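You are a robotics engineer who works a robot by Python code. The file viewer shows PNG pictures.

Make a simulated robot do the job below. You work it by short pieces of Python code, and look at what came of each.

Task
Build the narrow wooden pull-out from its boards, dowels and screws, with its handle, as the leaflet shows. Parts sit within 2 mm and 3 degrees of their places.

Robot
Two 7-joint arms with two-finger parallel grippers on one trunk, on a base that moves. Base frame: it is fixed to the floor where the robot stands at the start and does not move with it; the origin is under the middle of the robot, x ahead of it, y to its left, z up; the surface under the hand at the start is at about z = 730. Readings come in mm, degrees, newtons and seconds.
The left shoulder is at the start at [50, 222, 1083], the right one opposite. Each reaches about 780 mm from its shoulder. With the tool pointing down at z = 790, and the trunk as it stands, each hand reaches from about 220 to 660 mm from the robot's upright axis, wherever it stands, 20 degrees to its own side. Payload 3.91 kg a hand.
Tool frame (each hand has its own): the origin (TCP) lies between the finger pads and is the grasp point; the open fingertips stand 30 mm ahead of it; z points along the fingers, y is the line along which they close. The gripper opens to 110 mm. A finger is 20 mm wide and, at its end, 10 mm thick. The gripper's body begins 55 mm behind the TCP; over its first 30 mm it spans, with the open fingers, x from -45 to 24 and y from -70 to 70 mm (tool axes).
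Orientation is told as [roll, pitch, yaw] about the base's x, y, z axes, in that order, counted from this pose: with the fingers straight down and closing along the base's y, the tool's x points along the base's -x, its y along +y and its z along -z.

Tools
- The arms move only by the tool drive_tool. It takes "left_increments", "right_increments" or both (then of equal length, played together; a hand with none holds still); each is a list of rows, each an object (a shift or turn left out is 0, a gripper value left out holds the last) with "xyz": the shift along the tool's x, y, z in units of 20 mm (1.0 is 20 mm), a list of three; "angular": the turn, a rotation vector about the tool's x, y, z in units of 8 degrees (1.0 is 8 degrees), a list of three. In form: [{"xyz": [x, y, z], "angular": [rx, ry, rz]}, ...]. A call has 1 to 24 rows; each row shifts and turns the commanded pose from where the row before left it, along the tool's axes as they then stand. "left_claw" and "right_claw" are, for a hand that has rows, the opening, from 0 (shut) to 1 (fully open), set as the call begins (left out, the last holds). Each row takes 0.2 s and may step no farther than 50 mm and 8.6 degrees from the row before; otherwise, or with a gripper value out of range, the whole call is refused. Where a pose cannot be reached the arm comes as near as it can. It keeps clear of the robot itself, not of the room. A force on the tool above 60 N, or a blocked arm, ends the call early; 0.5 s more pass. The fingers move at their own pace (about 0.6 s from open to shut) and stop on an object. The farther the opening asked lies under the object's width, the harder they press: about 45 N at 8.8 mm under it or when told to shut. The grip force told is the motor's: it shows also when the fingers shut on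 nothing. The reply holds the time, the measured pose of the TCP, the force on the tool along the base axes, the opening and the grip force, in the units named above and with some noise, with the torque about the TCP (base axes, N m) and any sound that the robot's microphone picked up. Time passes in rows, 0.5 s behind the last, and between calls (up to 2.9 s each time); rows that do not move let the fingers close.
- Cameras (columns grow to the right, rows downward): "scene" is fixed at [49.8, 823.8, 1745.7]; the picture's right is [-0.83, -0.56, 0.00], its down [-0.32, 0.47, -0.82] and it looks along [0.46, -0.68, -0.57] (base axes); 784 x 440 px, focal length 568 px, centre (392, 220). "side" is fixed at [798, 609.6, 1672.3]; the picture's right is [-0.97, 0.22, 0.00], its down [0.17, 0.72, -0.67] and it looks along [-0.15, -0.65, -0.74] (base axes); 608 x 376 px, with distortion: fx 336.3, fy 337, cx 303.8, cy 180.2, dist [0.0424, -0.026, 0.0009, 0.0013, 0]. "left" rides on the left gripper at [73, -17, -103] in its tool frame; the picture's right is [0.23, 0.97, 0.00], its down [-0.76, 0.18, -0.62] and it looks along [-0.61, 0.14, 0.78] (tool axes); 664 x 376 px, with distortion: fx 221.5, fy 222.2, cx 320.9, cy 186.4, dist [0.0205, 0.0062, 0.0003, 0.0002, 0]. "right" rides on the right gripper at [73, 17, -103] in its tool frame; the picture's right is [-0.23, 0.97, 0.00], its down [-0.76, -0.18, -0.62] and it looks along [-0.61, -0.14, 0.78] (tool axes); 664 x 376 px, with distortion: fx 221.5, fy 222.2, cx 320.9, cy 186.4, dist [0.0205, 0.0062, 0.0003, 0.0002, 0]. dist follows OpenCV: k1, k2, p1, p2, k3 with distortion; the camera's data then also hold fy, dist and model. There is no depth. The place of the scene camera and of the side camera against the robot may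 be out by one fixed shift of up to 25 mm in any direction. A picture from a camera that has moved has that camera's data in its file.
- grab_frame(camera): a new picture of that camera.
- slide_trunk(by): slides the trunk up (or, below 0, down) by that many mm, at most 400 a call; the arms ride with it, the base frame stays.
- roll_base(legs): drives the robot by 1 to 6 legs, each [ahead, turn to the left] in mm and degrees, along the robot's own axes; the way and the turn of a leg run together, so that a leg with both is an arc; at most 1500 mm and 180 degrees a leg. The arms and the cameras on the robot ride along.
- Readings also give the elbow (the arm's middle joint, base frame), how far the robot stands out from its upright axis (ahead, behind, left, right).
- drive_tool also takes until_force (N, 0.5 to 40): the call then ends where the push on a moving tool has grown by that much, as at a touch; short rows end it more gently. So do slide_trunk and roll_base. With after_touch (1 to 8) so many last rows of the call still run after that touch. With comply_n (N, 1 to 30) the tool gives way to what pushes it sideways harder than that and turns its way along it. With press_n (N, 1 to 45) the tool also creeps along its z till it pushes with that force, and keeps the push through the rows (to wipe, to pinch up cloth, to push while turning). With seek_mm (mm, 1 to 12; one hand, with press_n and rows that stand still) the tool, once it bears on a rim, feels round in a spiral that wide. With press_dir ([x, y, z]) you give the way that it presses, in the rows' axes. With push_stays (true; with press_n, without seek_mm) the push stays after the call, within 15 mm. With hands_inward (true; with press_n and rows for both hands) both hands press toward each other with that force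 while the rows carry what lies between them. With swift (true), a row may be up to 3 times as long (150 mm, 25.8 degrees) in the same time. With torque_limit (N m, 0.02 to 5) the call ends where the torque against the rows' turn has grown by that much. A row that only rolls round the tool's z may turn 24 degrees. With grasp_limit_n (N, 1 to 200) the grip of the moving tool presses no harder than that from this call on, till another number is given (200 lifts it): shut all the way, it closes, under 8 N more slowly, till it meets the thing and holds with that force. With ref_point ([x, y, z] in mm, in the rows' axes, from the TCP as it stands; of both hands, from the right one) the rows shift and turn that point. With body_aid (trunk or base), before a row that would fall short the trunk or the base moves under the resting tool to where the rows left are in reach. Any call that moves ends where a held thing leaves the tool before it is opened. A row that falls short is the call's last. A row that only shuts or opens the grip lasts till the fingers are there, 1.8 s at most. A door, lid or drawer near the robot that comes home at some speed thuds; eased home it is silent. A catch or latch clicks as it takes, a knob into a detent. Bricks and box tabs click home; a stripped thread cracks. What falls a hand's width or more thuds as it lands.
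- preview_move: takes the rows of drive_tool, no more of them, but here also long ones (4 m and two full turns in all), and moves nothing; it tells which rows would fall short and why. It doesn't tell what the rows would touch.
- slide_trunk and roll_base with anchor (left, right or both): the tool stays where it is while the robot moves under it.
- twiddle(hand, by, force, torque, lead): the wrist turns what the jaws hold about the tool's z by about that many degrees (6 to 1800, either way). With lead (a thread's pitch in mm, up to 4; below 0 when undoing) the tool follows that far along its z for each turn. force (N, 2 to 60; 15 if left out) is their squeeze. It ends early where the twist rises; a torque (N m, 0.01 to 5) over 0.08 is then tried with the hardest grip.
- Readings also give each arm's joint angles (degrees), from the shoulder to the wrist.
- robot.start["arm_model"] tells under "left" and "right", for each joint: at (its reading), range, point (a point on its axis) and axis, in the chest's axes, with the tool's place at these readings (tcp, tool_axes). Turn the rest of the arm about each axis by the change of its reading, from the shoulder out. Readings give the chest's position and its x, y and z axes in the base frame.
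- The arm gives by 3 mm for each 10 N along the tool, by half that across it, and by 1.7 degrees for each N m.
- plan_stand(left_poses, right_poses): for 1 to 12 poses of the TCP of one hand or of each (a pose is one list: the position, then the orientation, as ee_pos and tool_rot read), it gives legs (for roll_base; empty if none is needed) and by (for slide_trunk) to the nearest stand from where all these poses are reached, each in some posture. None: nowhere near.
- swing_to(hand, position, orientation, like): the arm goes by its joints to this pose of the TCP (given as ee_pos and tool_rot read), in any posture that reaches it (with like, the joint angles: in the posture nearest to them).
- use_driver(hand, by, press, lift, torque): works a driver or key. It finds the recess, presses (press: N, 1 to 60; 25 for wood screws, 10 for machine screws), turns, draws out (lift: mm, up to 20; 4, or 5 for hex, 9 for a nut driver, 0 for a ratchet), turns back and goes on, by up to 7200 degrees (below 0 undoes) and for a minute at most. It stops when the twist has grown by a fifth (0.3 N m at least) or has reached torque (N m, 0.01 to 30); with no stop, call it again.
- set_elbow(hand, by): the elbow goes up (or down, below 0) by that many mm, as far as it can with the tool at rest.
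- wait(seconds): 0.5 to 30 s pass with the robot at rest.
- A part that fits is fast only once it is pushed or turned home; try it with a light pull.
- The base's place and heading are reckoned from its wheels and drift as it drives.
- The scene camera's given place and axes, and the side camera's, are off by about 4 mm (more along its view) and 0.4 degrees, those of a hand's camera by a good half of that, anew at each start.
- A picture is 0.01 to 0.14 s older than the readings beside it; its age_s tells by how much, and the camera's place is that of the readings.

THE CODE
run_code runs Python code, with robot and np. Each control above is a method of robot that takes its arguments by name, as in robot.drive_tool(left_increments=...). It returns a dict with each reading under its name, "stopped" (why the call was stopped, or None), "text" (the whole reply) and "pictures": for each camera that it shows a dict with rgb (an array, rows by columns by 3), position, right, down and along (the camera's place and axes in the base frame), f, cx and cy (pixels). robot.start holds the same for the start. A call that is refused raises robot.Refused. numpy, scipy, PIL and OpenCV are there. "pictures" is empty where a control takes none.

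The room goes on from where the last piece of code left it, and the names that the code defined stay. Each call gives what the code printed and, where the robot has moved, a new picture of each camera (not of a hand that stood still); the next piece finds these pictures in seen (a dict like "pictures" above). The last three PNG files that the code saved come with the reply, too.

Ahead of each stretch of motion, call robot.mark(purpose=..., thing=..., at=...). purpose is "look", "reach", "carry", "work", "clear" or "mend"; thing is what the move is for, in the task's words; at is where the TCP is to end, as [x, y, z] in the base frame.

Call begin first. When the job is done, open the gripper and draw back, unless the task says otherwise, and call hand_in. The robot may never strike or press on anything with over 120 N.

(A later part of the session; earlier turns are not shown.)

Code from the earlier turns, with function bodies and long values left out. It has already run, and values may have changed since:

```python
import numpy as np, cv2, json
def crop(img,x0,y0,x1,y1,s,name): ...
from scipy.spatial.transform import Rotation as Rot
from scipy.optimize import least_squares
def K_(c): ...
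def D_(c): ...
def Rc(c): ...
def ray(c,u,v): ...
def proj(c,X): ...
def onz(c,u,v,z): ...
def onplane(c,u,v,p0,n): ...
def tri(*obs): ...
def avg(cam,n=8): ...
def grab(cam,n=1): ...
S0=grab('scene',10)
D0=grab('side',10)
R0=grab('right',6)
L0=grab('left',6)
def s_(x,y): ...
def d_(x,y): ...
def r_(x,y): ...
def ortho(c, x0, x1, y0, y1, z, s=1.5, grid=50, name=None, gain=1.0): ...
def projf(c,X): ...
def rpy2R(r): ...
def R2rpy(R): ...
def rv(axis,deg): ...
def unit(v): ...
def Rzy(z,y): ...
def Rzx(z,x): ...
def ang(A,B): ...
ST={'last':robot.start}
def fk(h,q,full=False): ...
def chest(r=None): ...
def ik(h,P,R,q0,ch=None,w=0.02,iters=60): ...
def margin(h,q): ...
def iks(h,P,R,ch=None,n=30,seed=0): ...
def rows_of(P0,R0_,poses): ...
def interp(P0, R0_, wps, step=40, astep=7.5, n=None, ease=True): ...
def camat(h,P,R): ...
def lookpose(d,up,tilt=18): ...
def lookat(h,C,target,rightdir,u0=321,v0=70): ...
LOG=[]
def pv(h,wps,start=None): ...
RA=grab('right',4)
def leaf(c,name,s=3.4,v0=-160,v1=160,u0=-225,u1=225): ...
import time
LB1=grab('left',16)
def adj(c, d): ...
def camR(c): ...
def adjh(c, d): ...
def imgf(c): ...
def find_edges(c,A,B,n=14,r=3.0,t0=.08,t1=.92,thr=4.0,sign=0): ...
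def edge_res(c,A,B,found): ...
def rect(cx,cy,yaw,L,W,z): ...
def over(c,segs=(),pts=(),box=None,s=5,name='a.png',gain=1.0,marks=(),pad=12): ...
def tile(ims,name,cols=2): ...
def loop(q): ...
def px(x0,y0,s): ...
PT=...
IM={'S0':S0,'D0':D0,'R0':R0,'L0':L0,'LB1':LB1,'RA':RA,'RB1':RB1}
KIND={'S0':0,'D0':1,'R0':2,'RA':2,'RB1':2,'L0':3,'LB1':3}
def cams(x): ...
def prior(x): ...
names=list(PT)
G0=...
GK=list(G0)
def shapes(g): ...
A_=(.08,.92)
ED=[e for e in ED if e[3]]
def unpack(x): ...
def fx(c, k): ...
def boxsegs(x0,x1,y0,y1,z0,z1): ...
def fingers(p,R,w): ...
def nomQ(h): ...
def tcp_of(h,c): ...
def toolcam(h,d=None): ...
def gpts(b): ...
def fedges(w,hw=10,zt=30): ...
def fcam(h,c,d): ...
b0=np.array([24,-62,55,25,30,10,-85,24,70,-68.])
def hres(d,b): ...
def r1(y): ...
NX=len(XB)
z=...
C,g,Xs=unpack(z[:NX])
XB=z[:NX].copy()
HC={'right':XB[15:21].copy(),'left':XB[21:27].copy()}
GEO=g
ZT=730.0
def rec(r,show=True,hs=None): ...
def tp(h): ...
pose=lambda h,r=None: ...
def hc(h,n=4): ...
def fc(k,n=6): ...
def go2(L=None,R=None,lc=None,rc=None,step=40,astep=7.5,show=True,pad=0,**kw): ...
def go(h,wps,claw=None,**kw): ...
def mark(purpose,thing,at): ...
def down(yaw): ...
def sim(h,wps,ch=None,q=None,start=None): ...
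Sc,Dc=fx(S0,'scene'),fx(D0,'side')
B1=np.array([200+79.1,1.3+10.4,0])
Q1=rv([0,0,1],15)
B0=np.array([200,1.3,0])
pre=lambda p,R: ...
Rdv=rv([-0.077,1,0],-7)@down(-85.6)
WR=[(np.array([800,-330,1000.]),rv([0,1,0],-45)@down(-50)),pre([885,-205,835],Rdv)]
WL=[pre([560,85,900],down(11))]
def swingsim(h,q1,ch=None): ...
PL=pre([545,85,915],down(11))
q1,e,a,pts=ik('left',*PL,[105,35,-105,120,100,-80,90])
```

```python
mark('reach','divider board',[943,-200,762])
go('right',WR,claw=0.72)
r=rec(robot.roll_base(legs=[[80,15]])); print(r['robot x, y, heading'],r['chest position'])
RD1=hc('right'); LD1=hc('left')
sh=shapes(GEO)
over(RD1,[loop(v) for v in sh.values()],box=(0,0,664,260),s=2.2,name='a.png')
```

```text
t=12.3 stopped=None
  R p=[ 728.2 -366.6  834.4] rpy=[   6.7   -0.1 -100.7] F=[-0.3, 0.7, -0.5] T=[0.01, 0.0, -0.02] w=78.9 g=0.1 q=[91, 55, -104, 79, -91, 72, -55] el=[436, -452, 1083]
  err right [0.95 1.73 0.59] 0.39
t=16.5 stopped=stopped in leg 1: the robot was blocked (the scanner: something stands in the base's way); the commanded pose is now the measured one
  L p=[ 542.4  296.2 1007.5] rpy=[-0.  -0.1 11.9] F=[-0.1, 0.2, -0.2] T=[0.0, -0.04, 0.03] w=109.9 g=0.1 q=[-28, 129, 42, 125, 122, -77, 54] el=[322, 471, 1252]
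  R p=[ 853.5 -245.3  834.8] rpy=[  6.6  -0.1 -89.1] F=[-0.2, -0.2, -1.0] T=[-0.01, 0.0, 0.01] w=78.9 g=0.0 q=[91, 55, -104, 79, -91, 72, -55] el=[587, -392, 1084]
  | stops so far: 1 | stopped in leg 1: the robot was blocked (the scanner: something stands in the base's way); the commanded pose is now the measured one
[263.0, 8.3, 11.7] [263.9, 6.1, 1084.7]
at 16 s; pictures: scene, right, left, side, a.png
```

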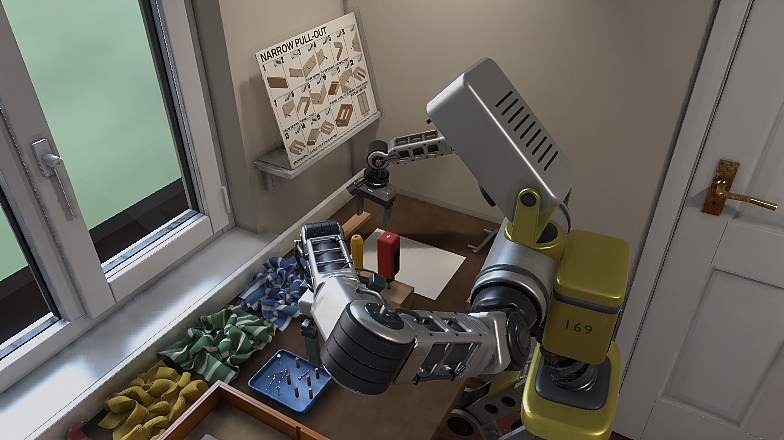

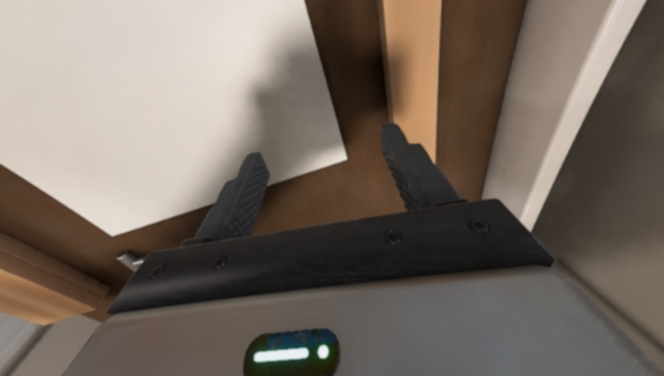

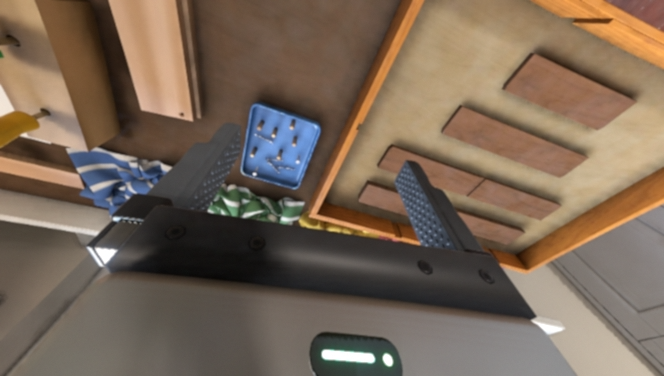

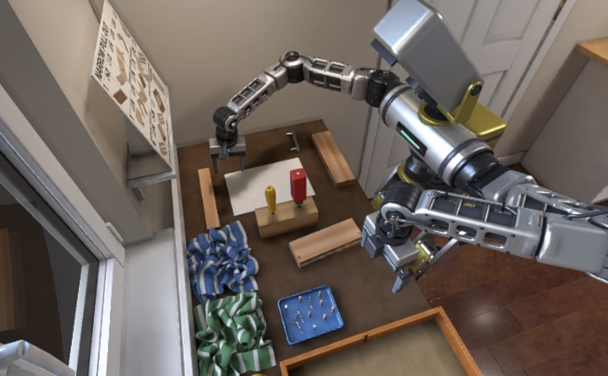

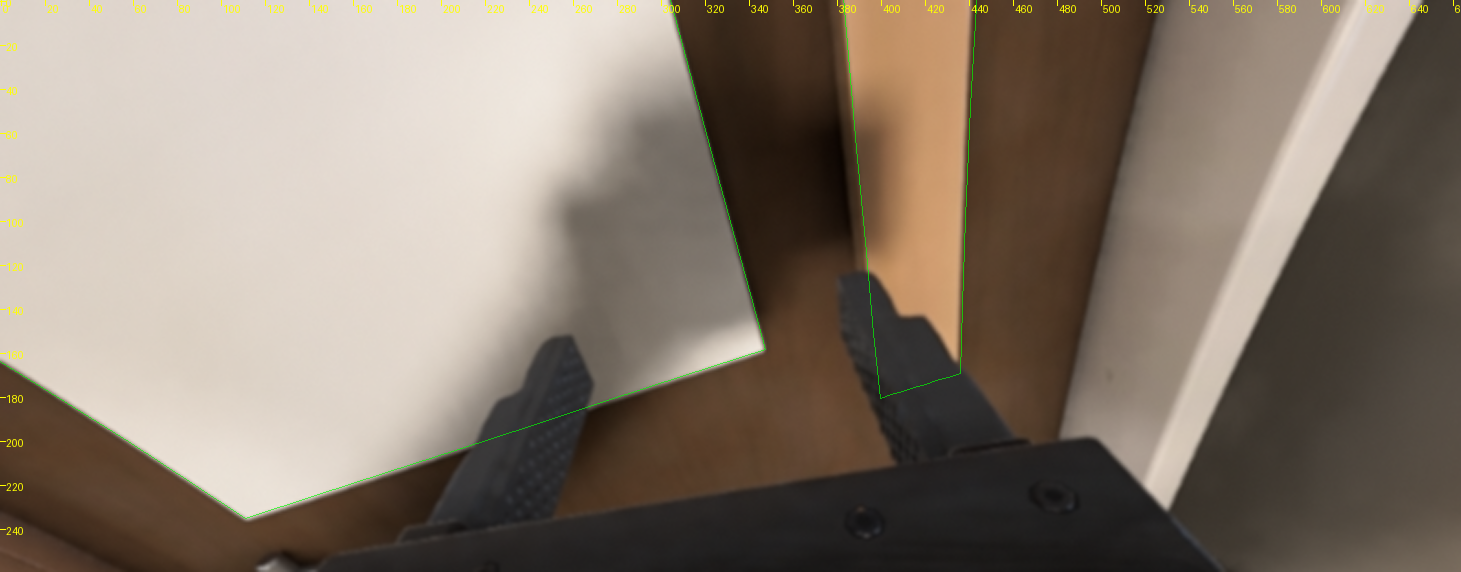

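```python
ay=unit([np.cos(np.radians(94.4)),np.sin(np.radians(94.4)),0])
Rdv=rv(ay,-8)@down(-85.6); tipc=np.array([943.3,-203,ZT+5.0]); Pg=tipc-Rdv[:,2]*30
W=[(Pg-Rdv[:,2]*32,Rdv),(Pg,Rdv)]
print(Pg,Rdv[:,2],pv('right',W)); sim('right',W)
print('wrist',Pg-Rdv[:,2]*190,W[0][0]-Rdv[:,2]*190)
```

```text
[ 939.14 -203.32  764.71] [ 0.14  0.01 -0.99] every row is in reach
  sim right q [  80.   29. -101.   35.  -84.   66.  -76.] err 0.0 minmargin 33 elbow [ 643. -272. 1032.] y -370.0 -272.0 zmin 1032.0
wrist [ 912.77 -205.35  952.86] [ 908.33 -205.69  984.55]
at 16 s; pictures: scene, side
```

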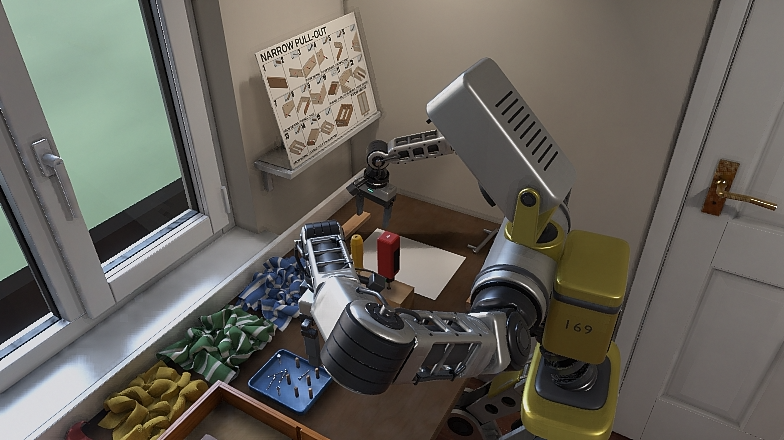

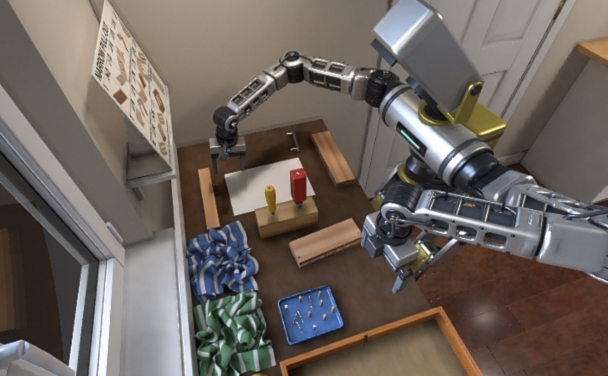

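```python
Rdv=rv(ay,-6)@down(-85.6); tipc=np.array([942.8,-203,ZT+4.3]); Pg=tipc-Rdv[:,2]*30
mark('reach','divider board',Pg)
go('right',[(Pg-Rdv[:,2]*25,Rdv)],claw=0.54)
RD2=hc('right'); over(RD2,[loop(v) for v in sh.values()],box=(150,0,520,240),s=3,name='a.png')
Sx=fc('scene',3); over(Sx,box=(300,90,440,260),s=5,name='b.png')
```

```text
t=17.5 stopped=None
  R p=[ 936.2 -205.1  789. ] rpy=[  6.1  -0.1 -85.5] F=[-0.4, 0.4, 0.0] T=[-0.02, -0.03, 0.01] w=58.9 g=0.0 q=[82, 30, -100, 37, -85, 70, -76] el=[644, -276, 1042]
  | stops so far: 1
  err right [ 0.84  1.68 -0.01] 0.15
at 17 s; pictures: scene, right, side, a.png, b.png
```

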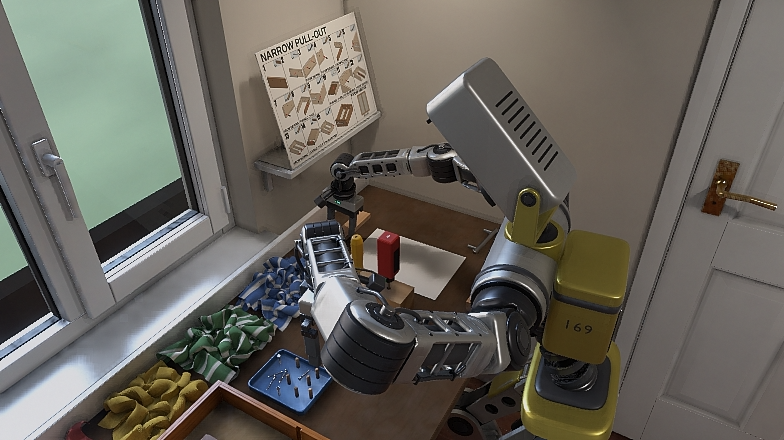

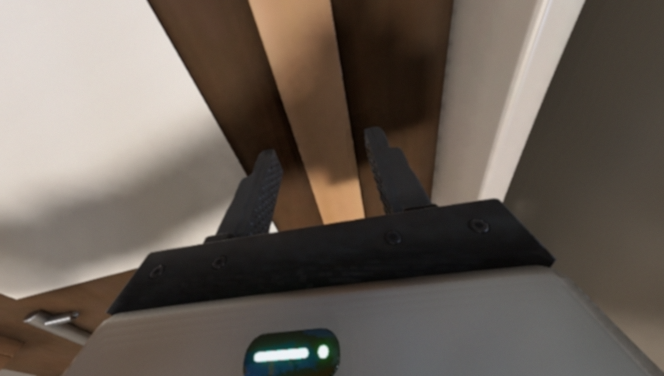

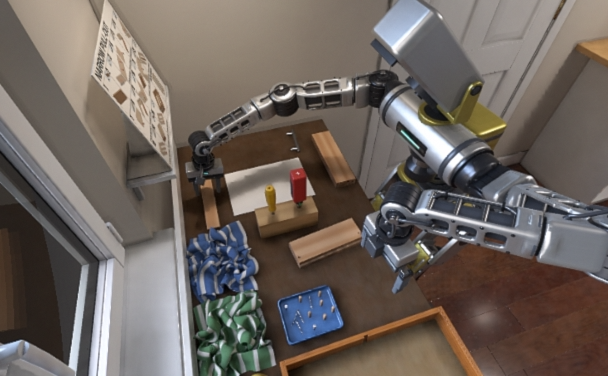

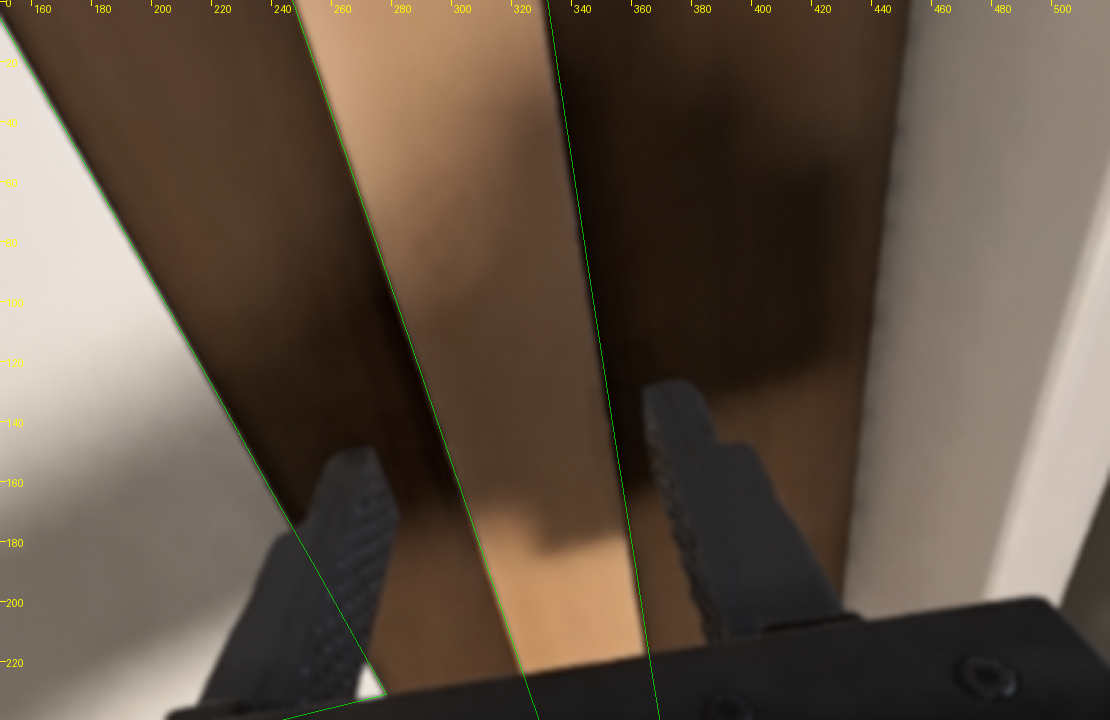

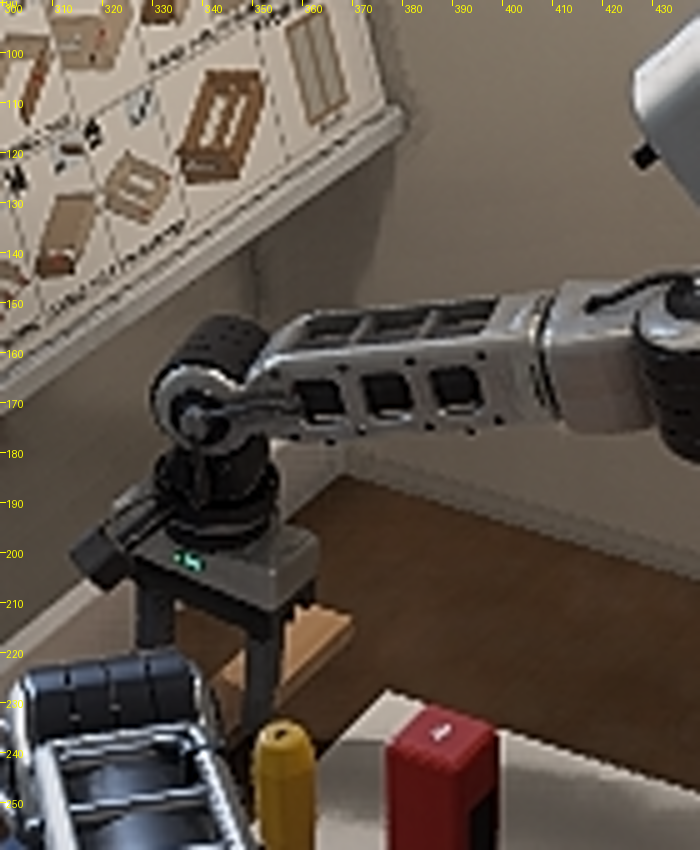

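```python
def grip(h,claw=0.0,show=True,**kw):
    return rec(robot.drive_tool(**{h+'_increments':[{'xyz':[0,0,0]}],h+'_claw':claw},**kw),show,[h])
go('right',[(Pg+[-.3,0,0],Rdv)],step=13)
RD3=hc('right')
grip('right'); RD4=hc('right')
```

```text
t=18.2 stopped=None
  R p=[ 939.6 -203.7  765.2] rpy=[  6.2  -0.1 -85.6] F=[-0.1, 0.0, -0.1] T=[-0.02, -0.02, 0.01] w=58.9 g=0.0 q=[79, 26, -99, 30, -84, 68, -79] el=[647, -260, 1028]
  | stops so far: 1
  err right [-0.23  0.42 -1.09] 0.25
t=19.1 stopped=None
  R p=[ 940.  -202.   766.1] rpy=[  6.   -0.1 -85.4] F=[0.2, -0.4, 2.9] T=[0.02, 0.07, 0.02] w=39.7 g=44.9 q=[79, 26, -99, 30, -84, 68, -79] el=[644, -256, 1029]
  | stops so far: 1
at 19 s; pictures: scene, right, side
```

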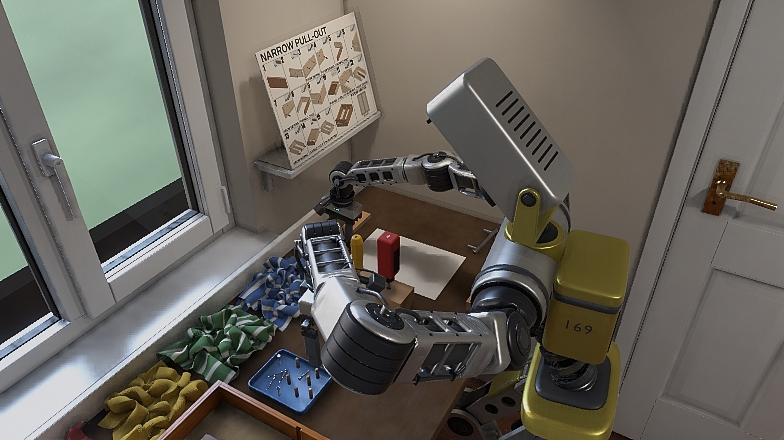

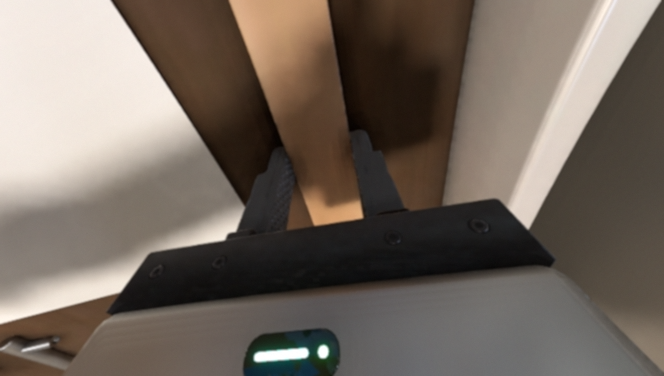

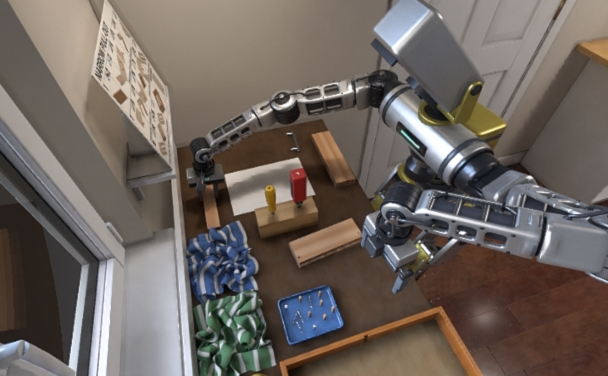

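```python
A=[]
for i in range(8):
    r=robot.wait(seconds=0.5); rec(r,False)
    p,R=tp('right'); pl,Rl=tp('left'); cp,cR=chest(); f=cR@fk('right',r['right_joint angles'])[0]+cp
    A.append(np.r_[p,r['right_ee_pos'],f,R2rpy(R),r['right_tool_rot'],pl,r['left_ee_pos']])
A=np.array(A); print(A); print(A.mean(0)); print(A.std(0)); print(r['text'])
```

```text
[[ 940.01 -202.04  766.11  939.6  -202.2   764.8   939.39 -202.92  764.73    6.03   -0.1   -85.4     6.      0.    -85.3   542.19  296.21 1007.55  542.6
   296.9  1005.9 ]
 [ 939.91 -202.04  766.11  939.6  -202.2   764.8   939.39 -202.95  764.73    6.03   -0.1   -85.4     6.      0.    -85.3   542.2   296.22 1007.56  542.6
   296.9  1006.  ]
 [ 939.91 -202.04  766.11  939.6  -202.2   764.8   939.39 -202.95  764.73    6.03   -0.1   -85.4     6.      0.    -85.3   542.19  296.21 1007.55  542.6
   296.9  1006.  ]
 [ 939.9  -202.04  766.11  939.6  -202.2   764.8   939.39 -202.95  764.73    6.03   -0.1   -85.4     6.      0.    -85.3   542.19  296.21 1007.55  542.6
   296.9  1006.  ]
 [ 939.9  -202.04  766.11  939.6  -202.2   764.8   939.39 -202.95  764.73    6.03   -0.1   -85.4     6.      0.    -85.3   542.2   296.21 1007.56  542.6
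   296.9  1006.  ]
 [ 939.9  -202.04  766.12  939.6  -202.2   764.9   939.39 -202.95  764.73    6.02   -0.1   -85.4     6.      0.    -85.3   542.2   296.21 1007.56  542.6
   296.9  1006.  ]
 [ 939.9  -202.04  766.12  939.6  -202.2   764.9   939.39 -202.95  764.73    6.02   -0.1   -85.4     6.      0.    -85.3   542.2   296.21 1007.56  542.6
   296.9  1006.  ]
 [ 939.89 -202.04  766.12  939.6  -202.2   764.9   939.39 -202.95  764.73    6.02   -0.1   -85.4     6.      0.    -85.3   542.2   296.21 1007.56  542.6
   296.9  1006.  ]]
[ 939.92 -202.04  766.12  939.6  -202.2   764.84  939.39 -202.94  764.73    6.03   -0.1   -85.4     6.      0.    -85.3   542.2   296.21 1007.56  542.6
  296.9  1005.99]
[0.04 0.   0.   0.   0.   0.05 0.   0.01 0.   0.   0.   0.   0.   0.   0.   0.   0.   0.   0.   0.   0.03]
t: 23.2
left_ee_pos: [542.6, 296.9, 1006.0]
left_tool_rot: [0.1, 0.0, 11.8]
left_ft_force: [0.6, 0.4, 0.4]
left_mean force: [-0.01, -0.16, 0.01]
left_ft_torque: [-0.03, -0.02, -0.04]
left_grip_width: 109.9
left_grasp_force: 0.0
left_joint angles: [-27.6, 128.8, 41.6, 125.2, 122.1, -76.8, 54.2]
left_elbow: [322.3, 471.3, 1252.1]
right_ee_pos: [939.6, -202.2, 764.9]
right_tool_rot: [6.0, 0.0, -85.3]
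right_ft_force: [0.8, 0.3, 3.1]
right_mean force: [0.6, -0.7, 2.32]
right_ft_torque: [0.01, 0.02, 0.02]
right_grip_width: 39.7
right_grasp_force: 45.7
right_joint angles: [78.9, 26.1, -99.2, 29.5, -83.8, 68.5, -79.3]
right_elbow: [644.8, -256.5, 1029.4]
trunk travel left (down, up): [-326.0, 156.0]
robot x, y, heading: [263.0, 8.3, 11.7]
stands out: [671.0, 293.0, 518.0, 397.0]
chest position: [263.7, 6.1, 1084.7]
chest axes: [[0.979, 0.204, 0.0002], [-0.204, 0.979, -0.0001], [-0.0002, 0.0001, 1.0]]
stops so far: 1
at 23 s; pictures: scene, side
```

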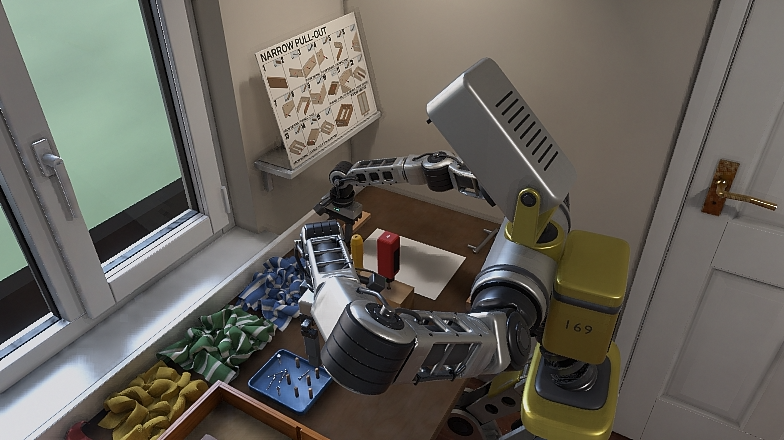

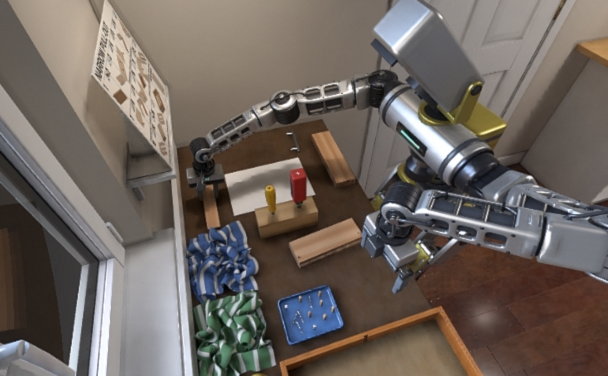

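```python
for e in LOG:
    for h in('right','left'):
        if h+'_true' in e:
            p,R=e[h+'_true']; cp,cR=chest(e); f=cR@fk(h,e[h+'_joint angles'])[0]+cp
            print(e['t'],h,'cam',p.round(1),'ee-cam',(np.array(e[h+'_ee_pos'])-p).round(1),'fk-cam',(f-p).round(1),'chest',cp,'rot',np.degrees(Rot.from_matrix(rpy2R(e[h+'_tool_rot'])@R.T).as_rotvec()))
def shift(a,b,box):
    x0,y0,x1,y1=box; A=imgf(a)[y0:y1,x0:x1].mean(2).astype(np.float32);B=imgf(b)[y0:y1,x0:x1].mean(2).astype(np.float32)
    W=np.eye(2,3,dtype=np.float32); cc,W=cv2.findTransformECC(A,B,W,cv2.MOTION_TRANSLATION,(3,100,1e-6)); return W[:,2]
for box,uv in(((0,325,70,370),(30,345)),((0,285,130,325),(60,305))):
    X=onz(RD3,*uv,738); print(shift(RD3,RD4,box),projf(RD4,X)[0]-uv)
```

```text
[ 1.22 -1.62] [ 1.42 -1.86]
[ 0.65 -1.21] [ 1.54 -1.4 ]
at 23 s; pictures: none, as the robot has not moved
```

```python
print(r['pictures'].keys(),[list(e.keys())[-2:] for e in LOG[-10:-8]])
def tp(h):
    if h not in ST['cam']:
        ST['cam'][h]=robot.grab_frame(camera=h)['pictures'][h]
    o=tcp_of(h,ST['cam'][h]); LOG[-1][h+'_true']=o; return o
p,R=tp('right')
mark('carry','divider board',[690,80,762])
W=[(p+[-4,-6,22],R),(p+[-90,-40,70],R),(np.array([790,-265,860.]),rv([0,0,1],10)@R)]
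sim('right',W); print(pv('right',W))
go('right',W[:1],step=12); RD5=hc('right',2)
if ST['last']['right_grip_width']>37: go('right',W[1:],step=30)
print(robot.wait(seconds=.5)['right_mean force'])
```

```text
dict_keys([]) [['chest axes', 'stops so far'], ['chest axes', 'stops so far']]
  sim right q [  95.   68. -103.   97.  -92.   76.  -64.] err 0.0 minmargin 35 elbow [ 540. -438. 1092.] y -438.0 -277.0 zmin 1044.0
every row is in reach
t=23.9 stopped=None
  R p=[ 936.2 -207.5  786.8] rpy=[  6.1  -0.1 -85.3] F=[0.3, 0.5, -0.9] T=[0.01, 0.02, -0.01] w=39.7 g=44.3 q=[82, 31, -100, 37, -85, 70, -76] el=[642, -276, 1045]
  | stops so far: 1
  err right [-0.3  -0.56  1.27] 0.09
t=25.8 stopped=None
  R p=[ 788.8 -266.6  860.1] rpy=[  6.1   0.4 -75.9] F=[-0.6, -0.3, -1.1] T=[0.03, 0.04, 0.01] w=39.7 g=44.8 q=[95, 69, -103, 97, -92, 76, -64] el=[537, -436, 1086]
  | stops so far: 1
  err right [ 1.24  1.61 -0.14] 0.72
[0.32, -0.07, -0.99]
at 26 s; pictures: scene, right, side
```

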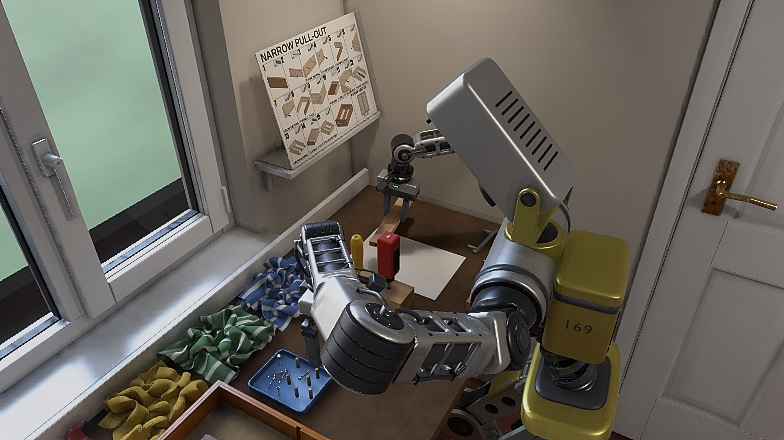

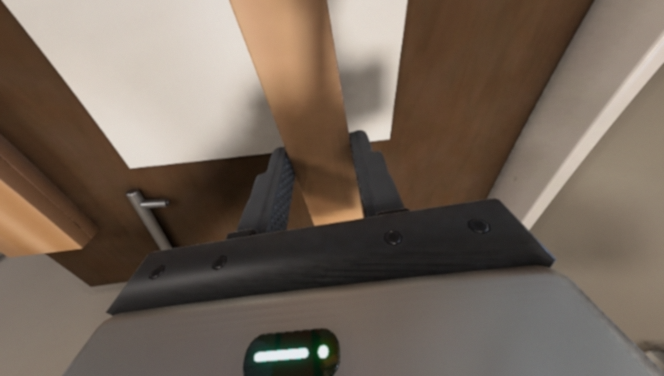

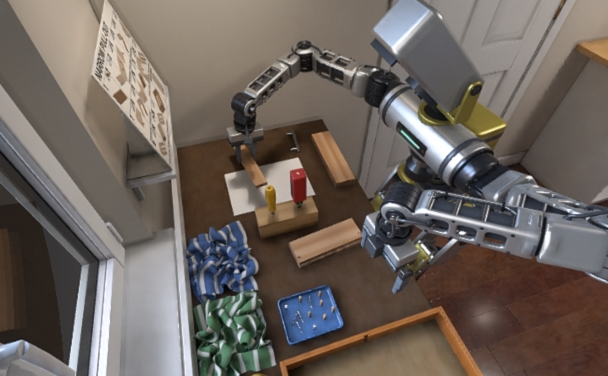

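```python
rec(robot.wait(seconds=.5),False) if False else None
ST['cam']={}
PL=(np.array([555,67,890.]),down(11))
q1,e,a,pts=ik('left',*PL,[105,25,-105,120,100,-80,95]); print(q1,e); swingsim('left',q1)
```

```text
[ 103.45   14.57 -102.72  118.9    97.17  -75.75  101.2 ] 2.3226638790133417e-05
    [ 545.  296. 1007.] [ 0. -0. -1.] elbow [ 324.  474. 1252.] wrist [ 544.  296. 1197.]
    [ 536.  358. 1007.] [ 0.11 -0.12 -0.99] elbow [ 255.  505. 1209.] wrist [ 516.  381. 1194.]
    [532. 378. 983.] [ 0.19 -0.29 -0.94] elbow [ 223.  523. 1141.] wrist [ 496.  432. 1162.]
    [546. 351. 955.] [ 0.22 -0.47 -0.85] elbow [ 234.  530. 1068.] wrist [ 504.  440. 1117.]
    [571. 286. 939.] [ 0.17 -0.61 -0.77] elbow [ 286.  523. 1014.] wrist [ 538.  402. 1085.]
    [585. 200. 938.] [ 0.05 -0.66 -0.75] elbow [363. 502. 994.] wrist [ 576.  326. 1079.]
    [578. 118. 936.] [-0.08 -0.58 -0.81] elbow [ 444.  465. 1016.] wrist [ 593.  229. 1090.]
    [559.  68. 919.] [-0.11 -0.35 -0.93] elbow [ 506.  412. 1073.] wrist [ 581.  134. 1096.]
    [555.  67. 890.] [-0.  0. -1.] elbow [ 536.  347. 1149.] wrist [ 555.   67. 1080.]
at 26 s; pictures: none, as the robot has not moved
```

```python
mark('reach','back board',[575,71,777])
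r=rec(robot.swing_to(hand='left',position=[float(v) for v in PL[0]],orientation=[0,0,11],like=[float(v) for v in q1]),hs=['left'])
LK1=hc('left',6); RK1=hc('right',4)
over(LK1,[loop(v) for v in sh.values()],box=(100,0,600,240),s=3,name='a.png')
```

```text
Traceback (most recent call last):
  File "code35", line 3, in <module>
    r=rec(robot.swing_to(hand='left',position=[float(v) for v in PL[0]],orientation=[0,0,11],like=[float(v) for v in q1]),hs=['left'])
          ~~~~~~~~~~~~~~^^^^^^^^^^^^^^^^^^^^^^^^^^^^^^^^^^^^^^^^^^^^^^^^^^^^^^^^^^^^^^^^^^^^^^^^^^^^^^^^^^^^^^^^^^^^^^^^^
Refused: it found no way there; nothing moved
at 26 s; pictures: scene, side
```

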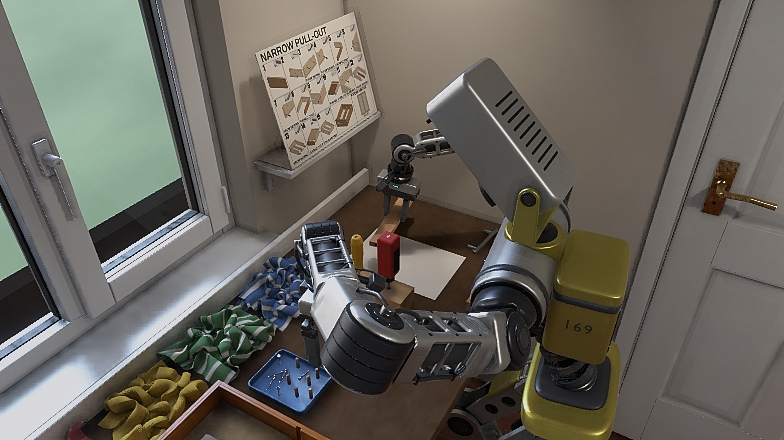

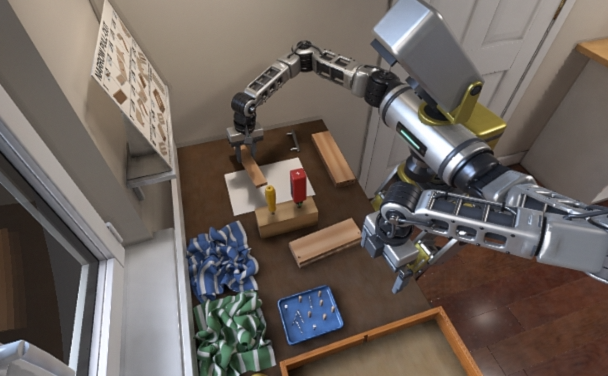

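```python
for P_ in([560,110,930],[570,150,960],[600,200,980]):
    q1,e,a,pts=ik('left',np.array(P_,float),down(11),[105,30,-105,120,100,-80,95]); print(P_,q1)
    try:
        r=rec(robot.swing_to(hand='left',position=P_,orientation=[0,0,11],like=[float(v) for v in q1]),hs=['left']); break
    except robot.Refused as ex: print(ex)
```

```text
[560, 110, 930] [107.69  24.23 -99.56 121.92 102.7  -79.85  94.42]
it found no way there; nothing moved
[570, 150, 960] [111.01  32.24 -98.14 121.67 106.84 -83.65  86.44]
it found no way there; nothing moved
[600, 200, 980] [112.71  39.14 -98.85 115.91 108.22 -87.6   74.24]
t=31.2 stopped=None
  L p=[598.7 198.  981.3] rpy=[-0.1 -0.2 11. ] F=[0.9, 1.0, 0.5] T=[-0.05, 0.0, 0.01] w=109.9 g=0.1 q=[110, 39, -96, 116, 107, -89, 75] el=[455, 448, 1167]
  | stops so far: 1
at 31 s; pictures: scene, left, side
```

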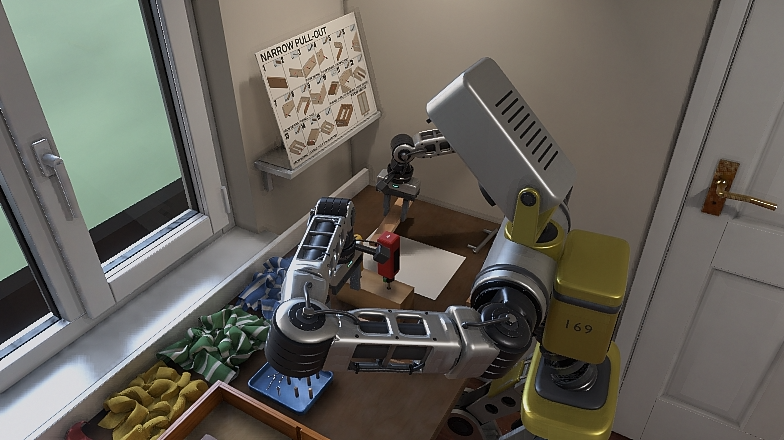

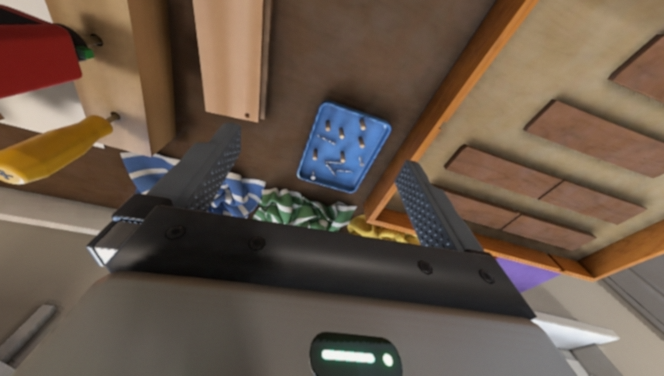

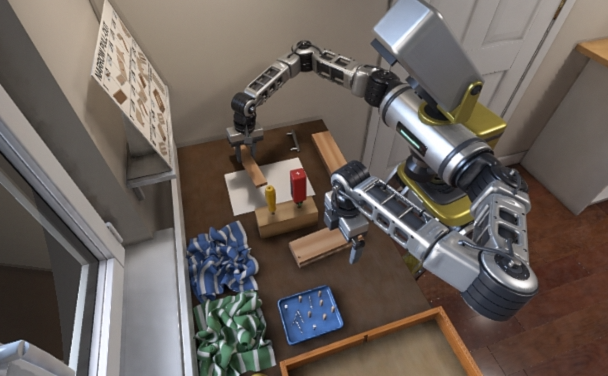

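```python
LK0=hc('left',6)
ab=np.array([np.cos(np.radians(11)),np.sin(np.radians(11)),0]); cb=np.array([GEO['bx'],GEO['by'],0])
Pb=cb-ab*18+[0,0,ZT+15+2.5+29]
W=[(Pb+[0,0,70],down(11)),(Pb,down(11)),(Pb+[0,0,50],down(11)),(np.array([479,293,800.]),down(4.4)),(np.array([479,293,762.]),down(4.4))]
print(Pb,pv('left',W)); sim('left',W)
```

```text
[576.06  71.18 776.5 ] every row is in reach
  sim left q [  95.   63. -130.  136.   64.  -64.   70.] err 0.0 minmargin 4 elbow [ 358.  519. 1085.] y 338.0 523.0 zmin 1073.0
at 31 s; pictures: scene, side
```

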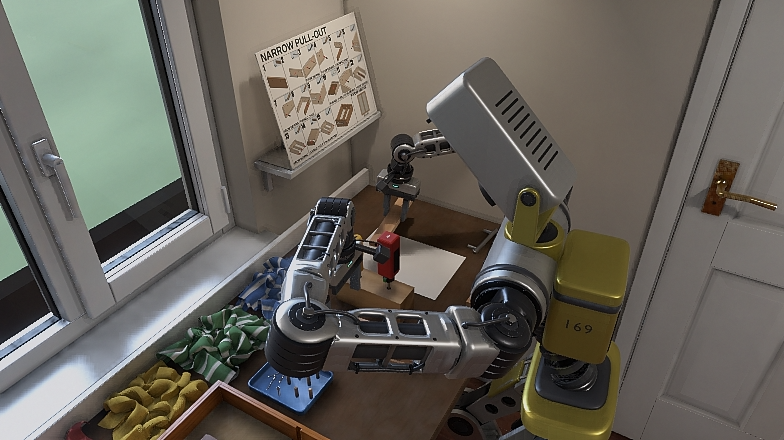

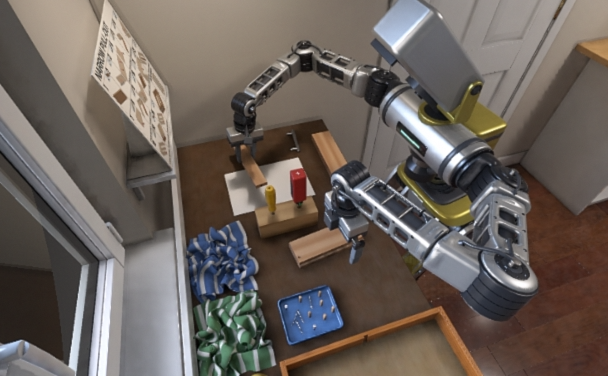

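```python
mark('reach','back board',Pb)
go('left',[(np.array([565,110,900.]),down(11)),(Pb+[-3,0,65],down(11))],claw=0.88)
LK1=hc('left',6)
i1=over(LK1,[loop(v) for v in sh.values()],box=(130,0,560,240),s=2.2,name=None)
i2=ortho(LD1,360,860,-80,420,ZT,1.5)
tile([i1,i2],'a.png')
```

```text
t=32.9 stopped=None
  L p=[572.2  71.8 840.7] rpy=[ 0.2  0.2 11.1] F=[-0.7, -0.4, 0.1] T=[-0.01, -0.01, 0.02] w=96.8 g=0.0 q=[96, 14, -106, 114, 89, -74, 98] el=[540, 346, 1110]
  | stops so far: 1
  err left [ 0.85 -0.64  0.78] 0.24
at 33 s; pictures: scene, left, side, a.png
```

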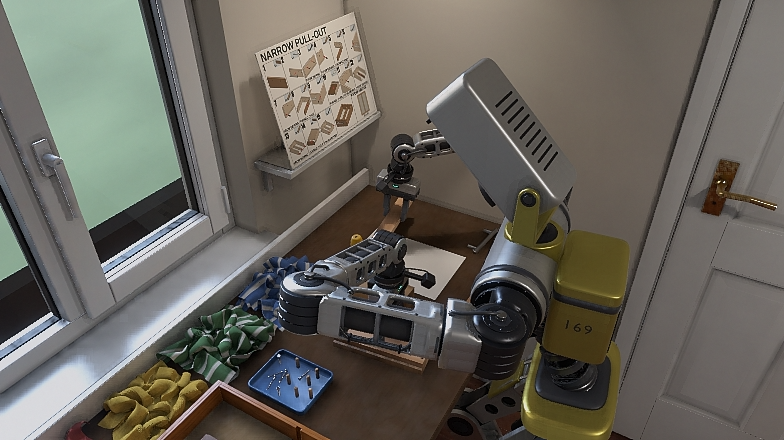

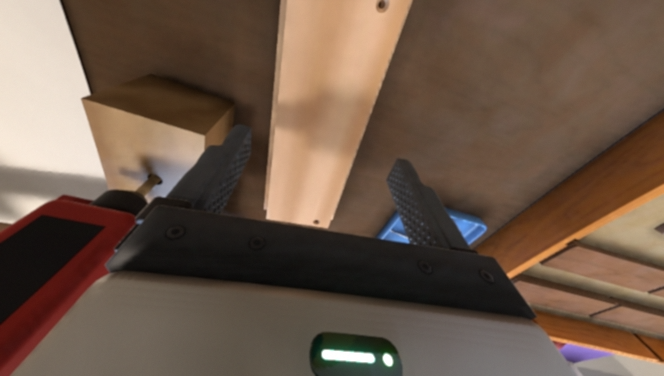

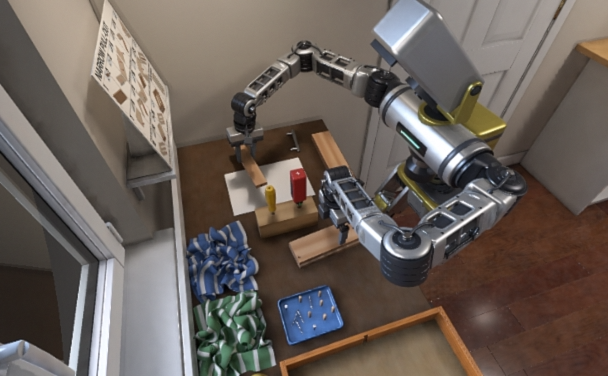

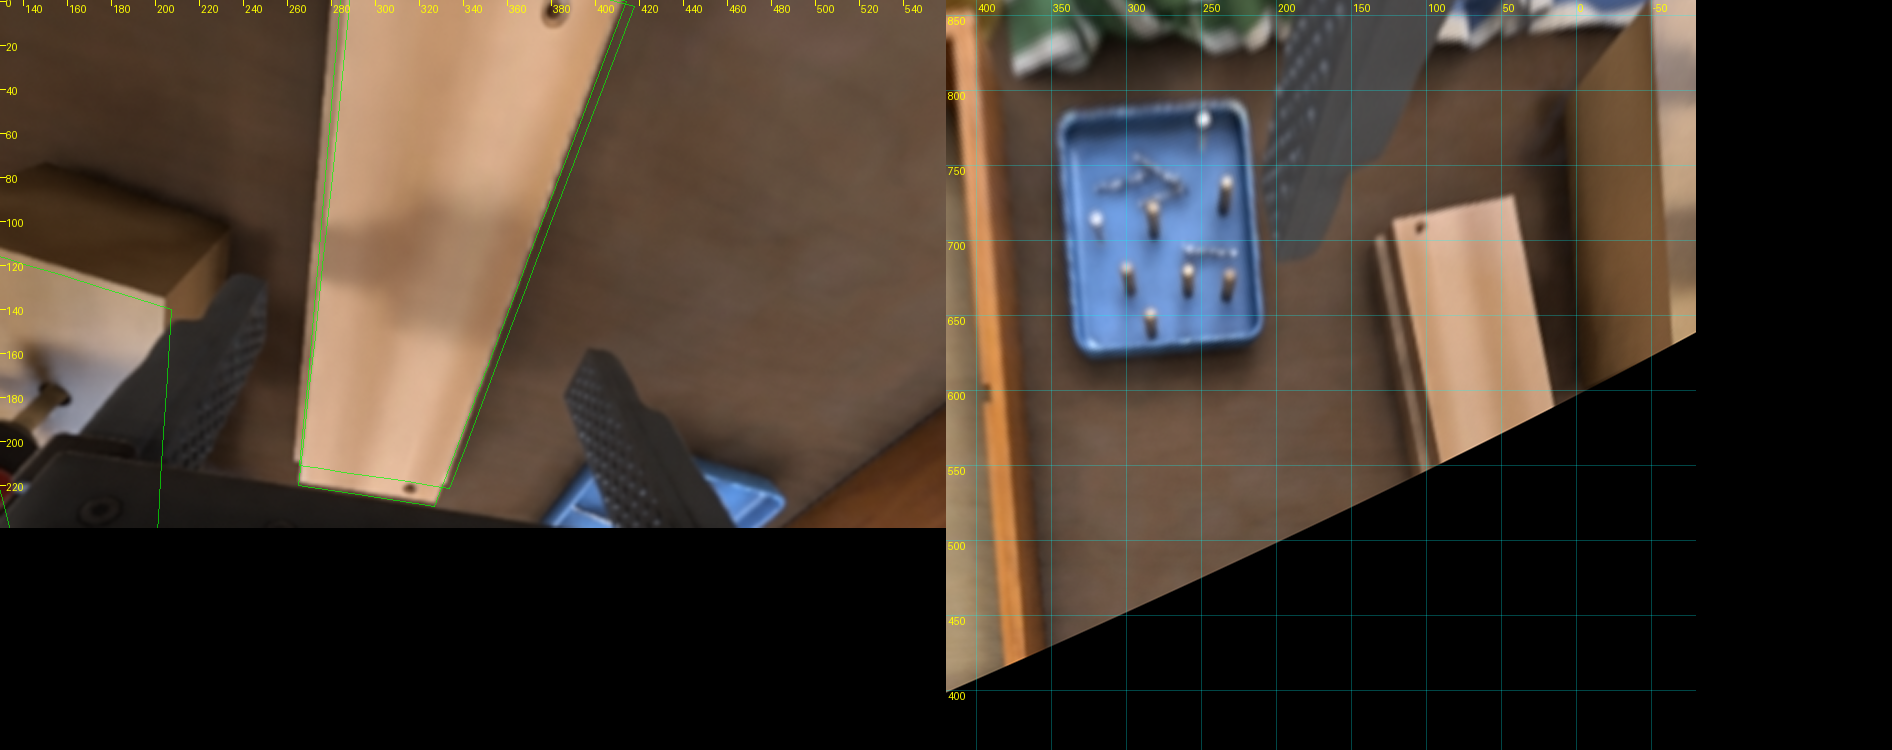

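```python
def rawc(c):
    o=dict(c); o.update(c['raw']); return o
IM.update(LD1=rawc(LD1),LK0=rawc(LK0),LK1=rawc(LK1),RD1=rawc(RD1),RD2=rawc(RD2),RD3=rawc(RD3),RK1=rawc(hc('right',4)))
KIND.update(LD1=3,LK0=3,LK1=3,RD1=2,RD2=2,RD3=2,RK1=2)
STAND={k:2 for k in('LD1','LK0','LK1','RD1','RD2','RD3','RK1')}; STAND.update(LB1=1,RB1=1)
ED2=ED+[('LK1','back',2,(.1,.85)),('LK1','back',0,(.08,.8)),('LK1','back',3,(.1,.9)),('LK1','blk',1,(.15,.9)),('LK1','blk',2,(.03,.25)),('LK1','pap',0,(.85,.97)),
 ('LK0','back',0,(.05,.55)),('LK0','back',2,(.45,.95)),('LK0','back',3,A_),('LK0','blk',0,(.05,.8)),('LK0','blk',3,(.5,.9)),('LK0','blk',2,(.65,.8)),
 ('LD1','back',0,(.05,.6)),('LD1','back',2,(.4,.95)),('LD1','back',3,A_),('LD1','blk',0,(.05,.8)),('LD1','blk',3,(.4,.9)),
 ('RD1','pap',3,(.05,.6)),('RD1','pap',2,(.03,.45)),('RD1','pap',2,(.85,.97)),('RD1','pap',1,(.55,.95)),('RD1','div',2,(.15,.55)),('RD1','div',0,(.4,.55)),
 ('RD2','pap',3,(.2,.6)),('RD2','div',2,(.3,.65)),('RD2','div',0,(.35,.7)),('RD2','pap',2,(.05,.3)),('RD3','pap',3,(.2,.6)),('RD3','div',2,(.3,.65)),('RD3','div',0,(.35,.7)),
 ('RK1','pap',3,(.05,.5)),('RK1','pap',2,(.05,.55)),('RK1','pap',1,(.3,.95))]
FIM=[('right',R0),('right',RA),('right',RD1),('left',L0),('left',LB1),('left',LK0),('left',LK1)]; FW=[110,110,78.9,110,110,110,96.8]
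HK=[k for k in IM if KIND[k]>=2]
def drift(c,d):
    Q=rv([0,0,1],d[2]); o=np.array([230,0,0]); c2=adj(c,np.r_[0,0,0,0,0,d[2]]); c2['position']=o+Q@(c['position']-o)+[d[0],d[1],0]; return c2
NZ=len(z); z2=np.r_[z,np.zeros(6),np.zeros(6*len(HK))]
def cams2(z2):
    C=cams(z2[:27])
    for i,k in enumerate(HK):
        if k in STAND: C[k]=drift(C[k],z2[NZ+3*(STAND[k]-1):NZ+3*STAND[k]])
        C[k]=adj(C[k],z2[NZ+6+6*i:NZ+12+6*i])
    return C
t0=time.time()
for rr in(4,2.5):
    C=cams2(z2); _,g,Xs=unpack(z2[:NX]); sh=shapes(g); dd={'right':z2[15:21],'left':z2[21:27]}
    FD=[find_edges(C[k],sh[n][i],sh[n][(i+1)%4],n=max(3,int(10*(t[1]-t[0]))),r=rr if k in STAND else 2,t0=t[0],t1=t[1]) for k,n,i,t in ED2]
    FF=[[find_edges(fcam(h,c,dd[h]),A,B,n=5,r=2,t0=.15,t1=.85,thr=8) for A,B in fedges(w+z2[NZ-2],z2[NZ-4],z2[NZ-3])] for (h,c),w in zip(FIM,FW)]
    def res3(z2,split=False):
        z=z2[:NZ]; x=z[:NX]; g=dict(zip(GK,x[27:27+len(GK)])); Xs=x[27+len(GK):].reshape(-1,3); C=cams2(z2); sh=shapes(g); dd={'right':z[15:21],'left':z[21:27]}
        e=[edge_res(C[k],sh[n][i],sh[n][(i+1)%4],f) for (k,n,i,t),f in zip(ED2,FD)]
        TC={h:toolcam(h,dd[h]) for h in dd}
        f=[[edge_res(TC[h],A,B,ff) for (A,B),ff in zip(fedges(w+z[-2],z[-4],z[-3]),F)] for (h,c),w,F in zip(FIM,FW,FF)]
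        if split: return e,f
        return np.r_[np.concatenate(e)/.6,np.concatenate([np.concatenate(a) for a in f])/.7,hres(dd,z[NX:NX+10]),np.concatenate([(projf(C[k],Xs[i])[0]-uv)/.5 for i,n in enumerate(names) for k,uv in PT[n]]),prior(x),(g['t']-15)/1,[(g[k]-G0[k])/20 for k in GK],(z[NX:NX+10]-b0)/20,(z[-4]-10)/.4,(z[-3]-30)/.5,z[-2]/.6,z[-1],
           z2[NZ:NZ+6]/np.tile([1.5,1.5,.2],2),z2[NZ+6:]/np.tile([.4]*3+[.05]*3,len(HK))]
    z2=least_squares(res3,z2,loss='soft_l1',f_scale=1.5,max_nfev=12).x
print(time.time()-t0); print(z2[:3],z2[3:27].reshape(4,6),z2[NX:NZ],'drift',z2[NZ:NZ+6]); _,g,Xs=unpack(z2[:NX]); print({k:round(float(v),1) for k,v in g.items()})
print(dict(zip(HK,z2[NZ+6:].reshape(-1,6).round(2).tolist())))
e,f=res3(z2,True); print([(k,n,i,round(float(np.mean(a)),2)) for (k,n,i,t),a in zip(ED2,e) if len(a) and abs(np.mean(a))>.35])
```

```text
239.6228814125061
[ -7.85  -0.07 -16.15] [[ 1.47 -0.37 -0.17  0.07 -0.38  0.18]
 [-1.81  0.36 -0.4   0.13 -0.02 -0.4 ]
 [ 0.62 -1.23  2.36 -0.22 -0.19  0.05]
 [-1.32 -3.35  0.23 -0.19 -0.26  0.06]] [ 23.13 -63.42  45.32  24.9   24.12   6.44 -87.07  22.51  54.24 -73.42   9.51  29.39   0.32   0.  ] drift [-1.43  1.86 -0.04 -0.39  2.64 -0.08]
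{'zt': 729.0, 't': 15.0, 'bx': 590.8, 'by': 75.4, 'byaw': 11.3, 'bL': 221.7, 'bW': 76.2, 'fx': 593.0, 'fy': 77.0, 'fyaw': 11.5, 'fW': 88.0, 'sx': 465.3, 'sy': -282.6, 'syaw': 94.1, 'sL': 280.3, 'sW': 75.5, 'px': 726.9, 'py': -214.2, 'pyaw': 5.0, 'pL': 292.1, 'pW': 202.0, 'dx': 942.6, 'dy': -200.0, 'dyaw': 94.4, 'dL': 277.9, 'dW': 40.0, 'kx': 695.1, 'ky': -32.8, 'kyaw': 3.8, 'kL': 191.6, 'kW': 70.3, 'kH': 70.3}
{'R0': [-0.02, -0.8, -0.03, -0.07, 0.0, -0.02], 'L0': [0.24, 0.04, 0.11, -0.01, -0.04, 0.02], 'LB1': [-0.15, 0.34, 0.07, 0.02, 0.01, 0.02], 'RA': [-0.08, 0.22, -0.07, -0.01, 0.01, 0.03], 'RB1': [0.06, -0.21, 0.04, 0.0, -0.0, -0.02], 'LD1': [-0.13, -0.12, 0.04, -0.01, 0.01, -0.02], 'LK0': [0.02, 0.45, 0.19, 0.02, -0.01, 0.01], 'LK1': [0.39, -0.17, -0.46, 0.0, -0.01, -0.01], 'RD1': [-0.21, -0.34, 0.32, -0.03, 0.02, 0.02], 'RD2': [0.1, -0.04, 0.11, -0.01, 0.0, 0.01], 'RD3': [-0.13, -0.01, -0.15, 0.0, 0.0, 0.0], 'RK1': [-0.02, 0.51, -0.22, 0.04, -0.01, -0.01]}
[('S0', 'pap', 3, -0.54), ('D0', 'back', 3, 1.24), ('R0', 'blk', 2, 0.44), ('LK0', 'back', 0, -0.45)]
at 33 s; pictures: none, as the robot has not moved
```

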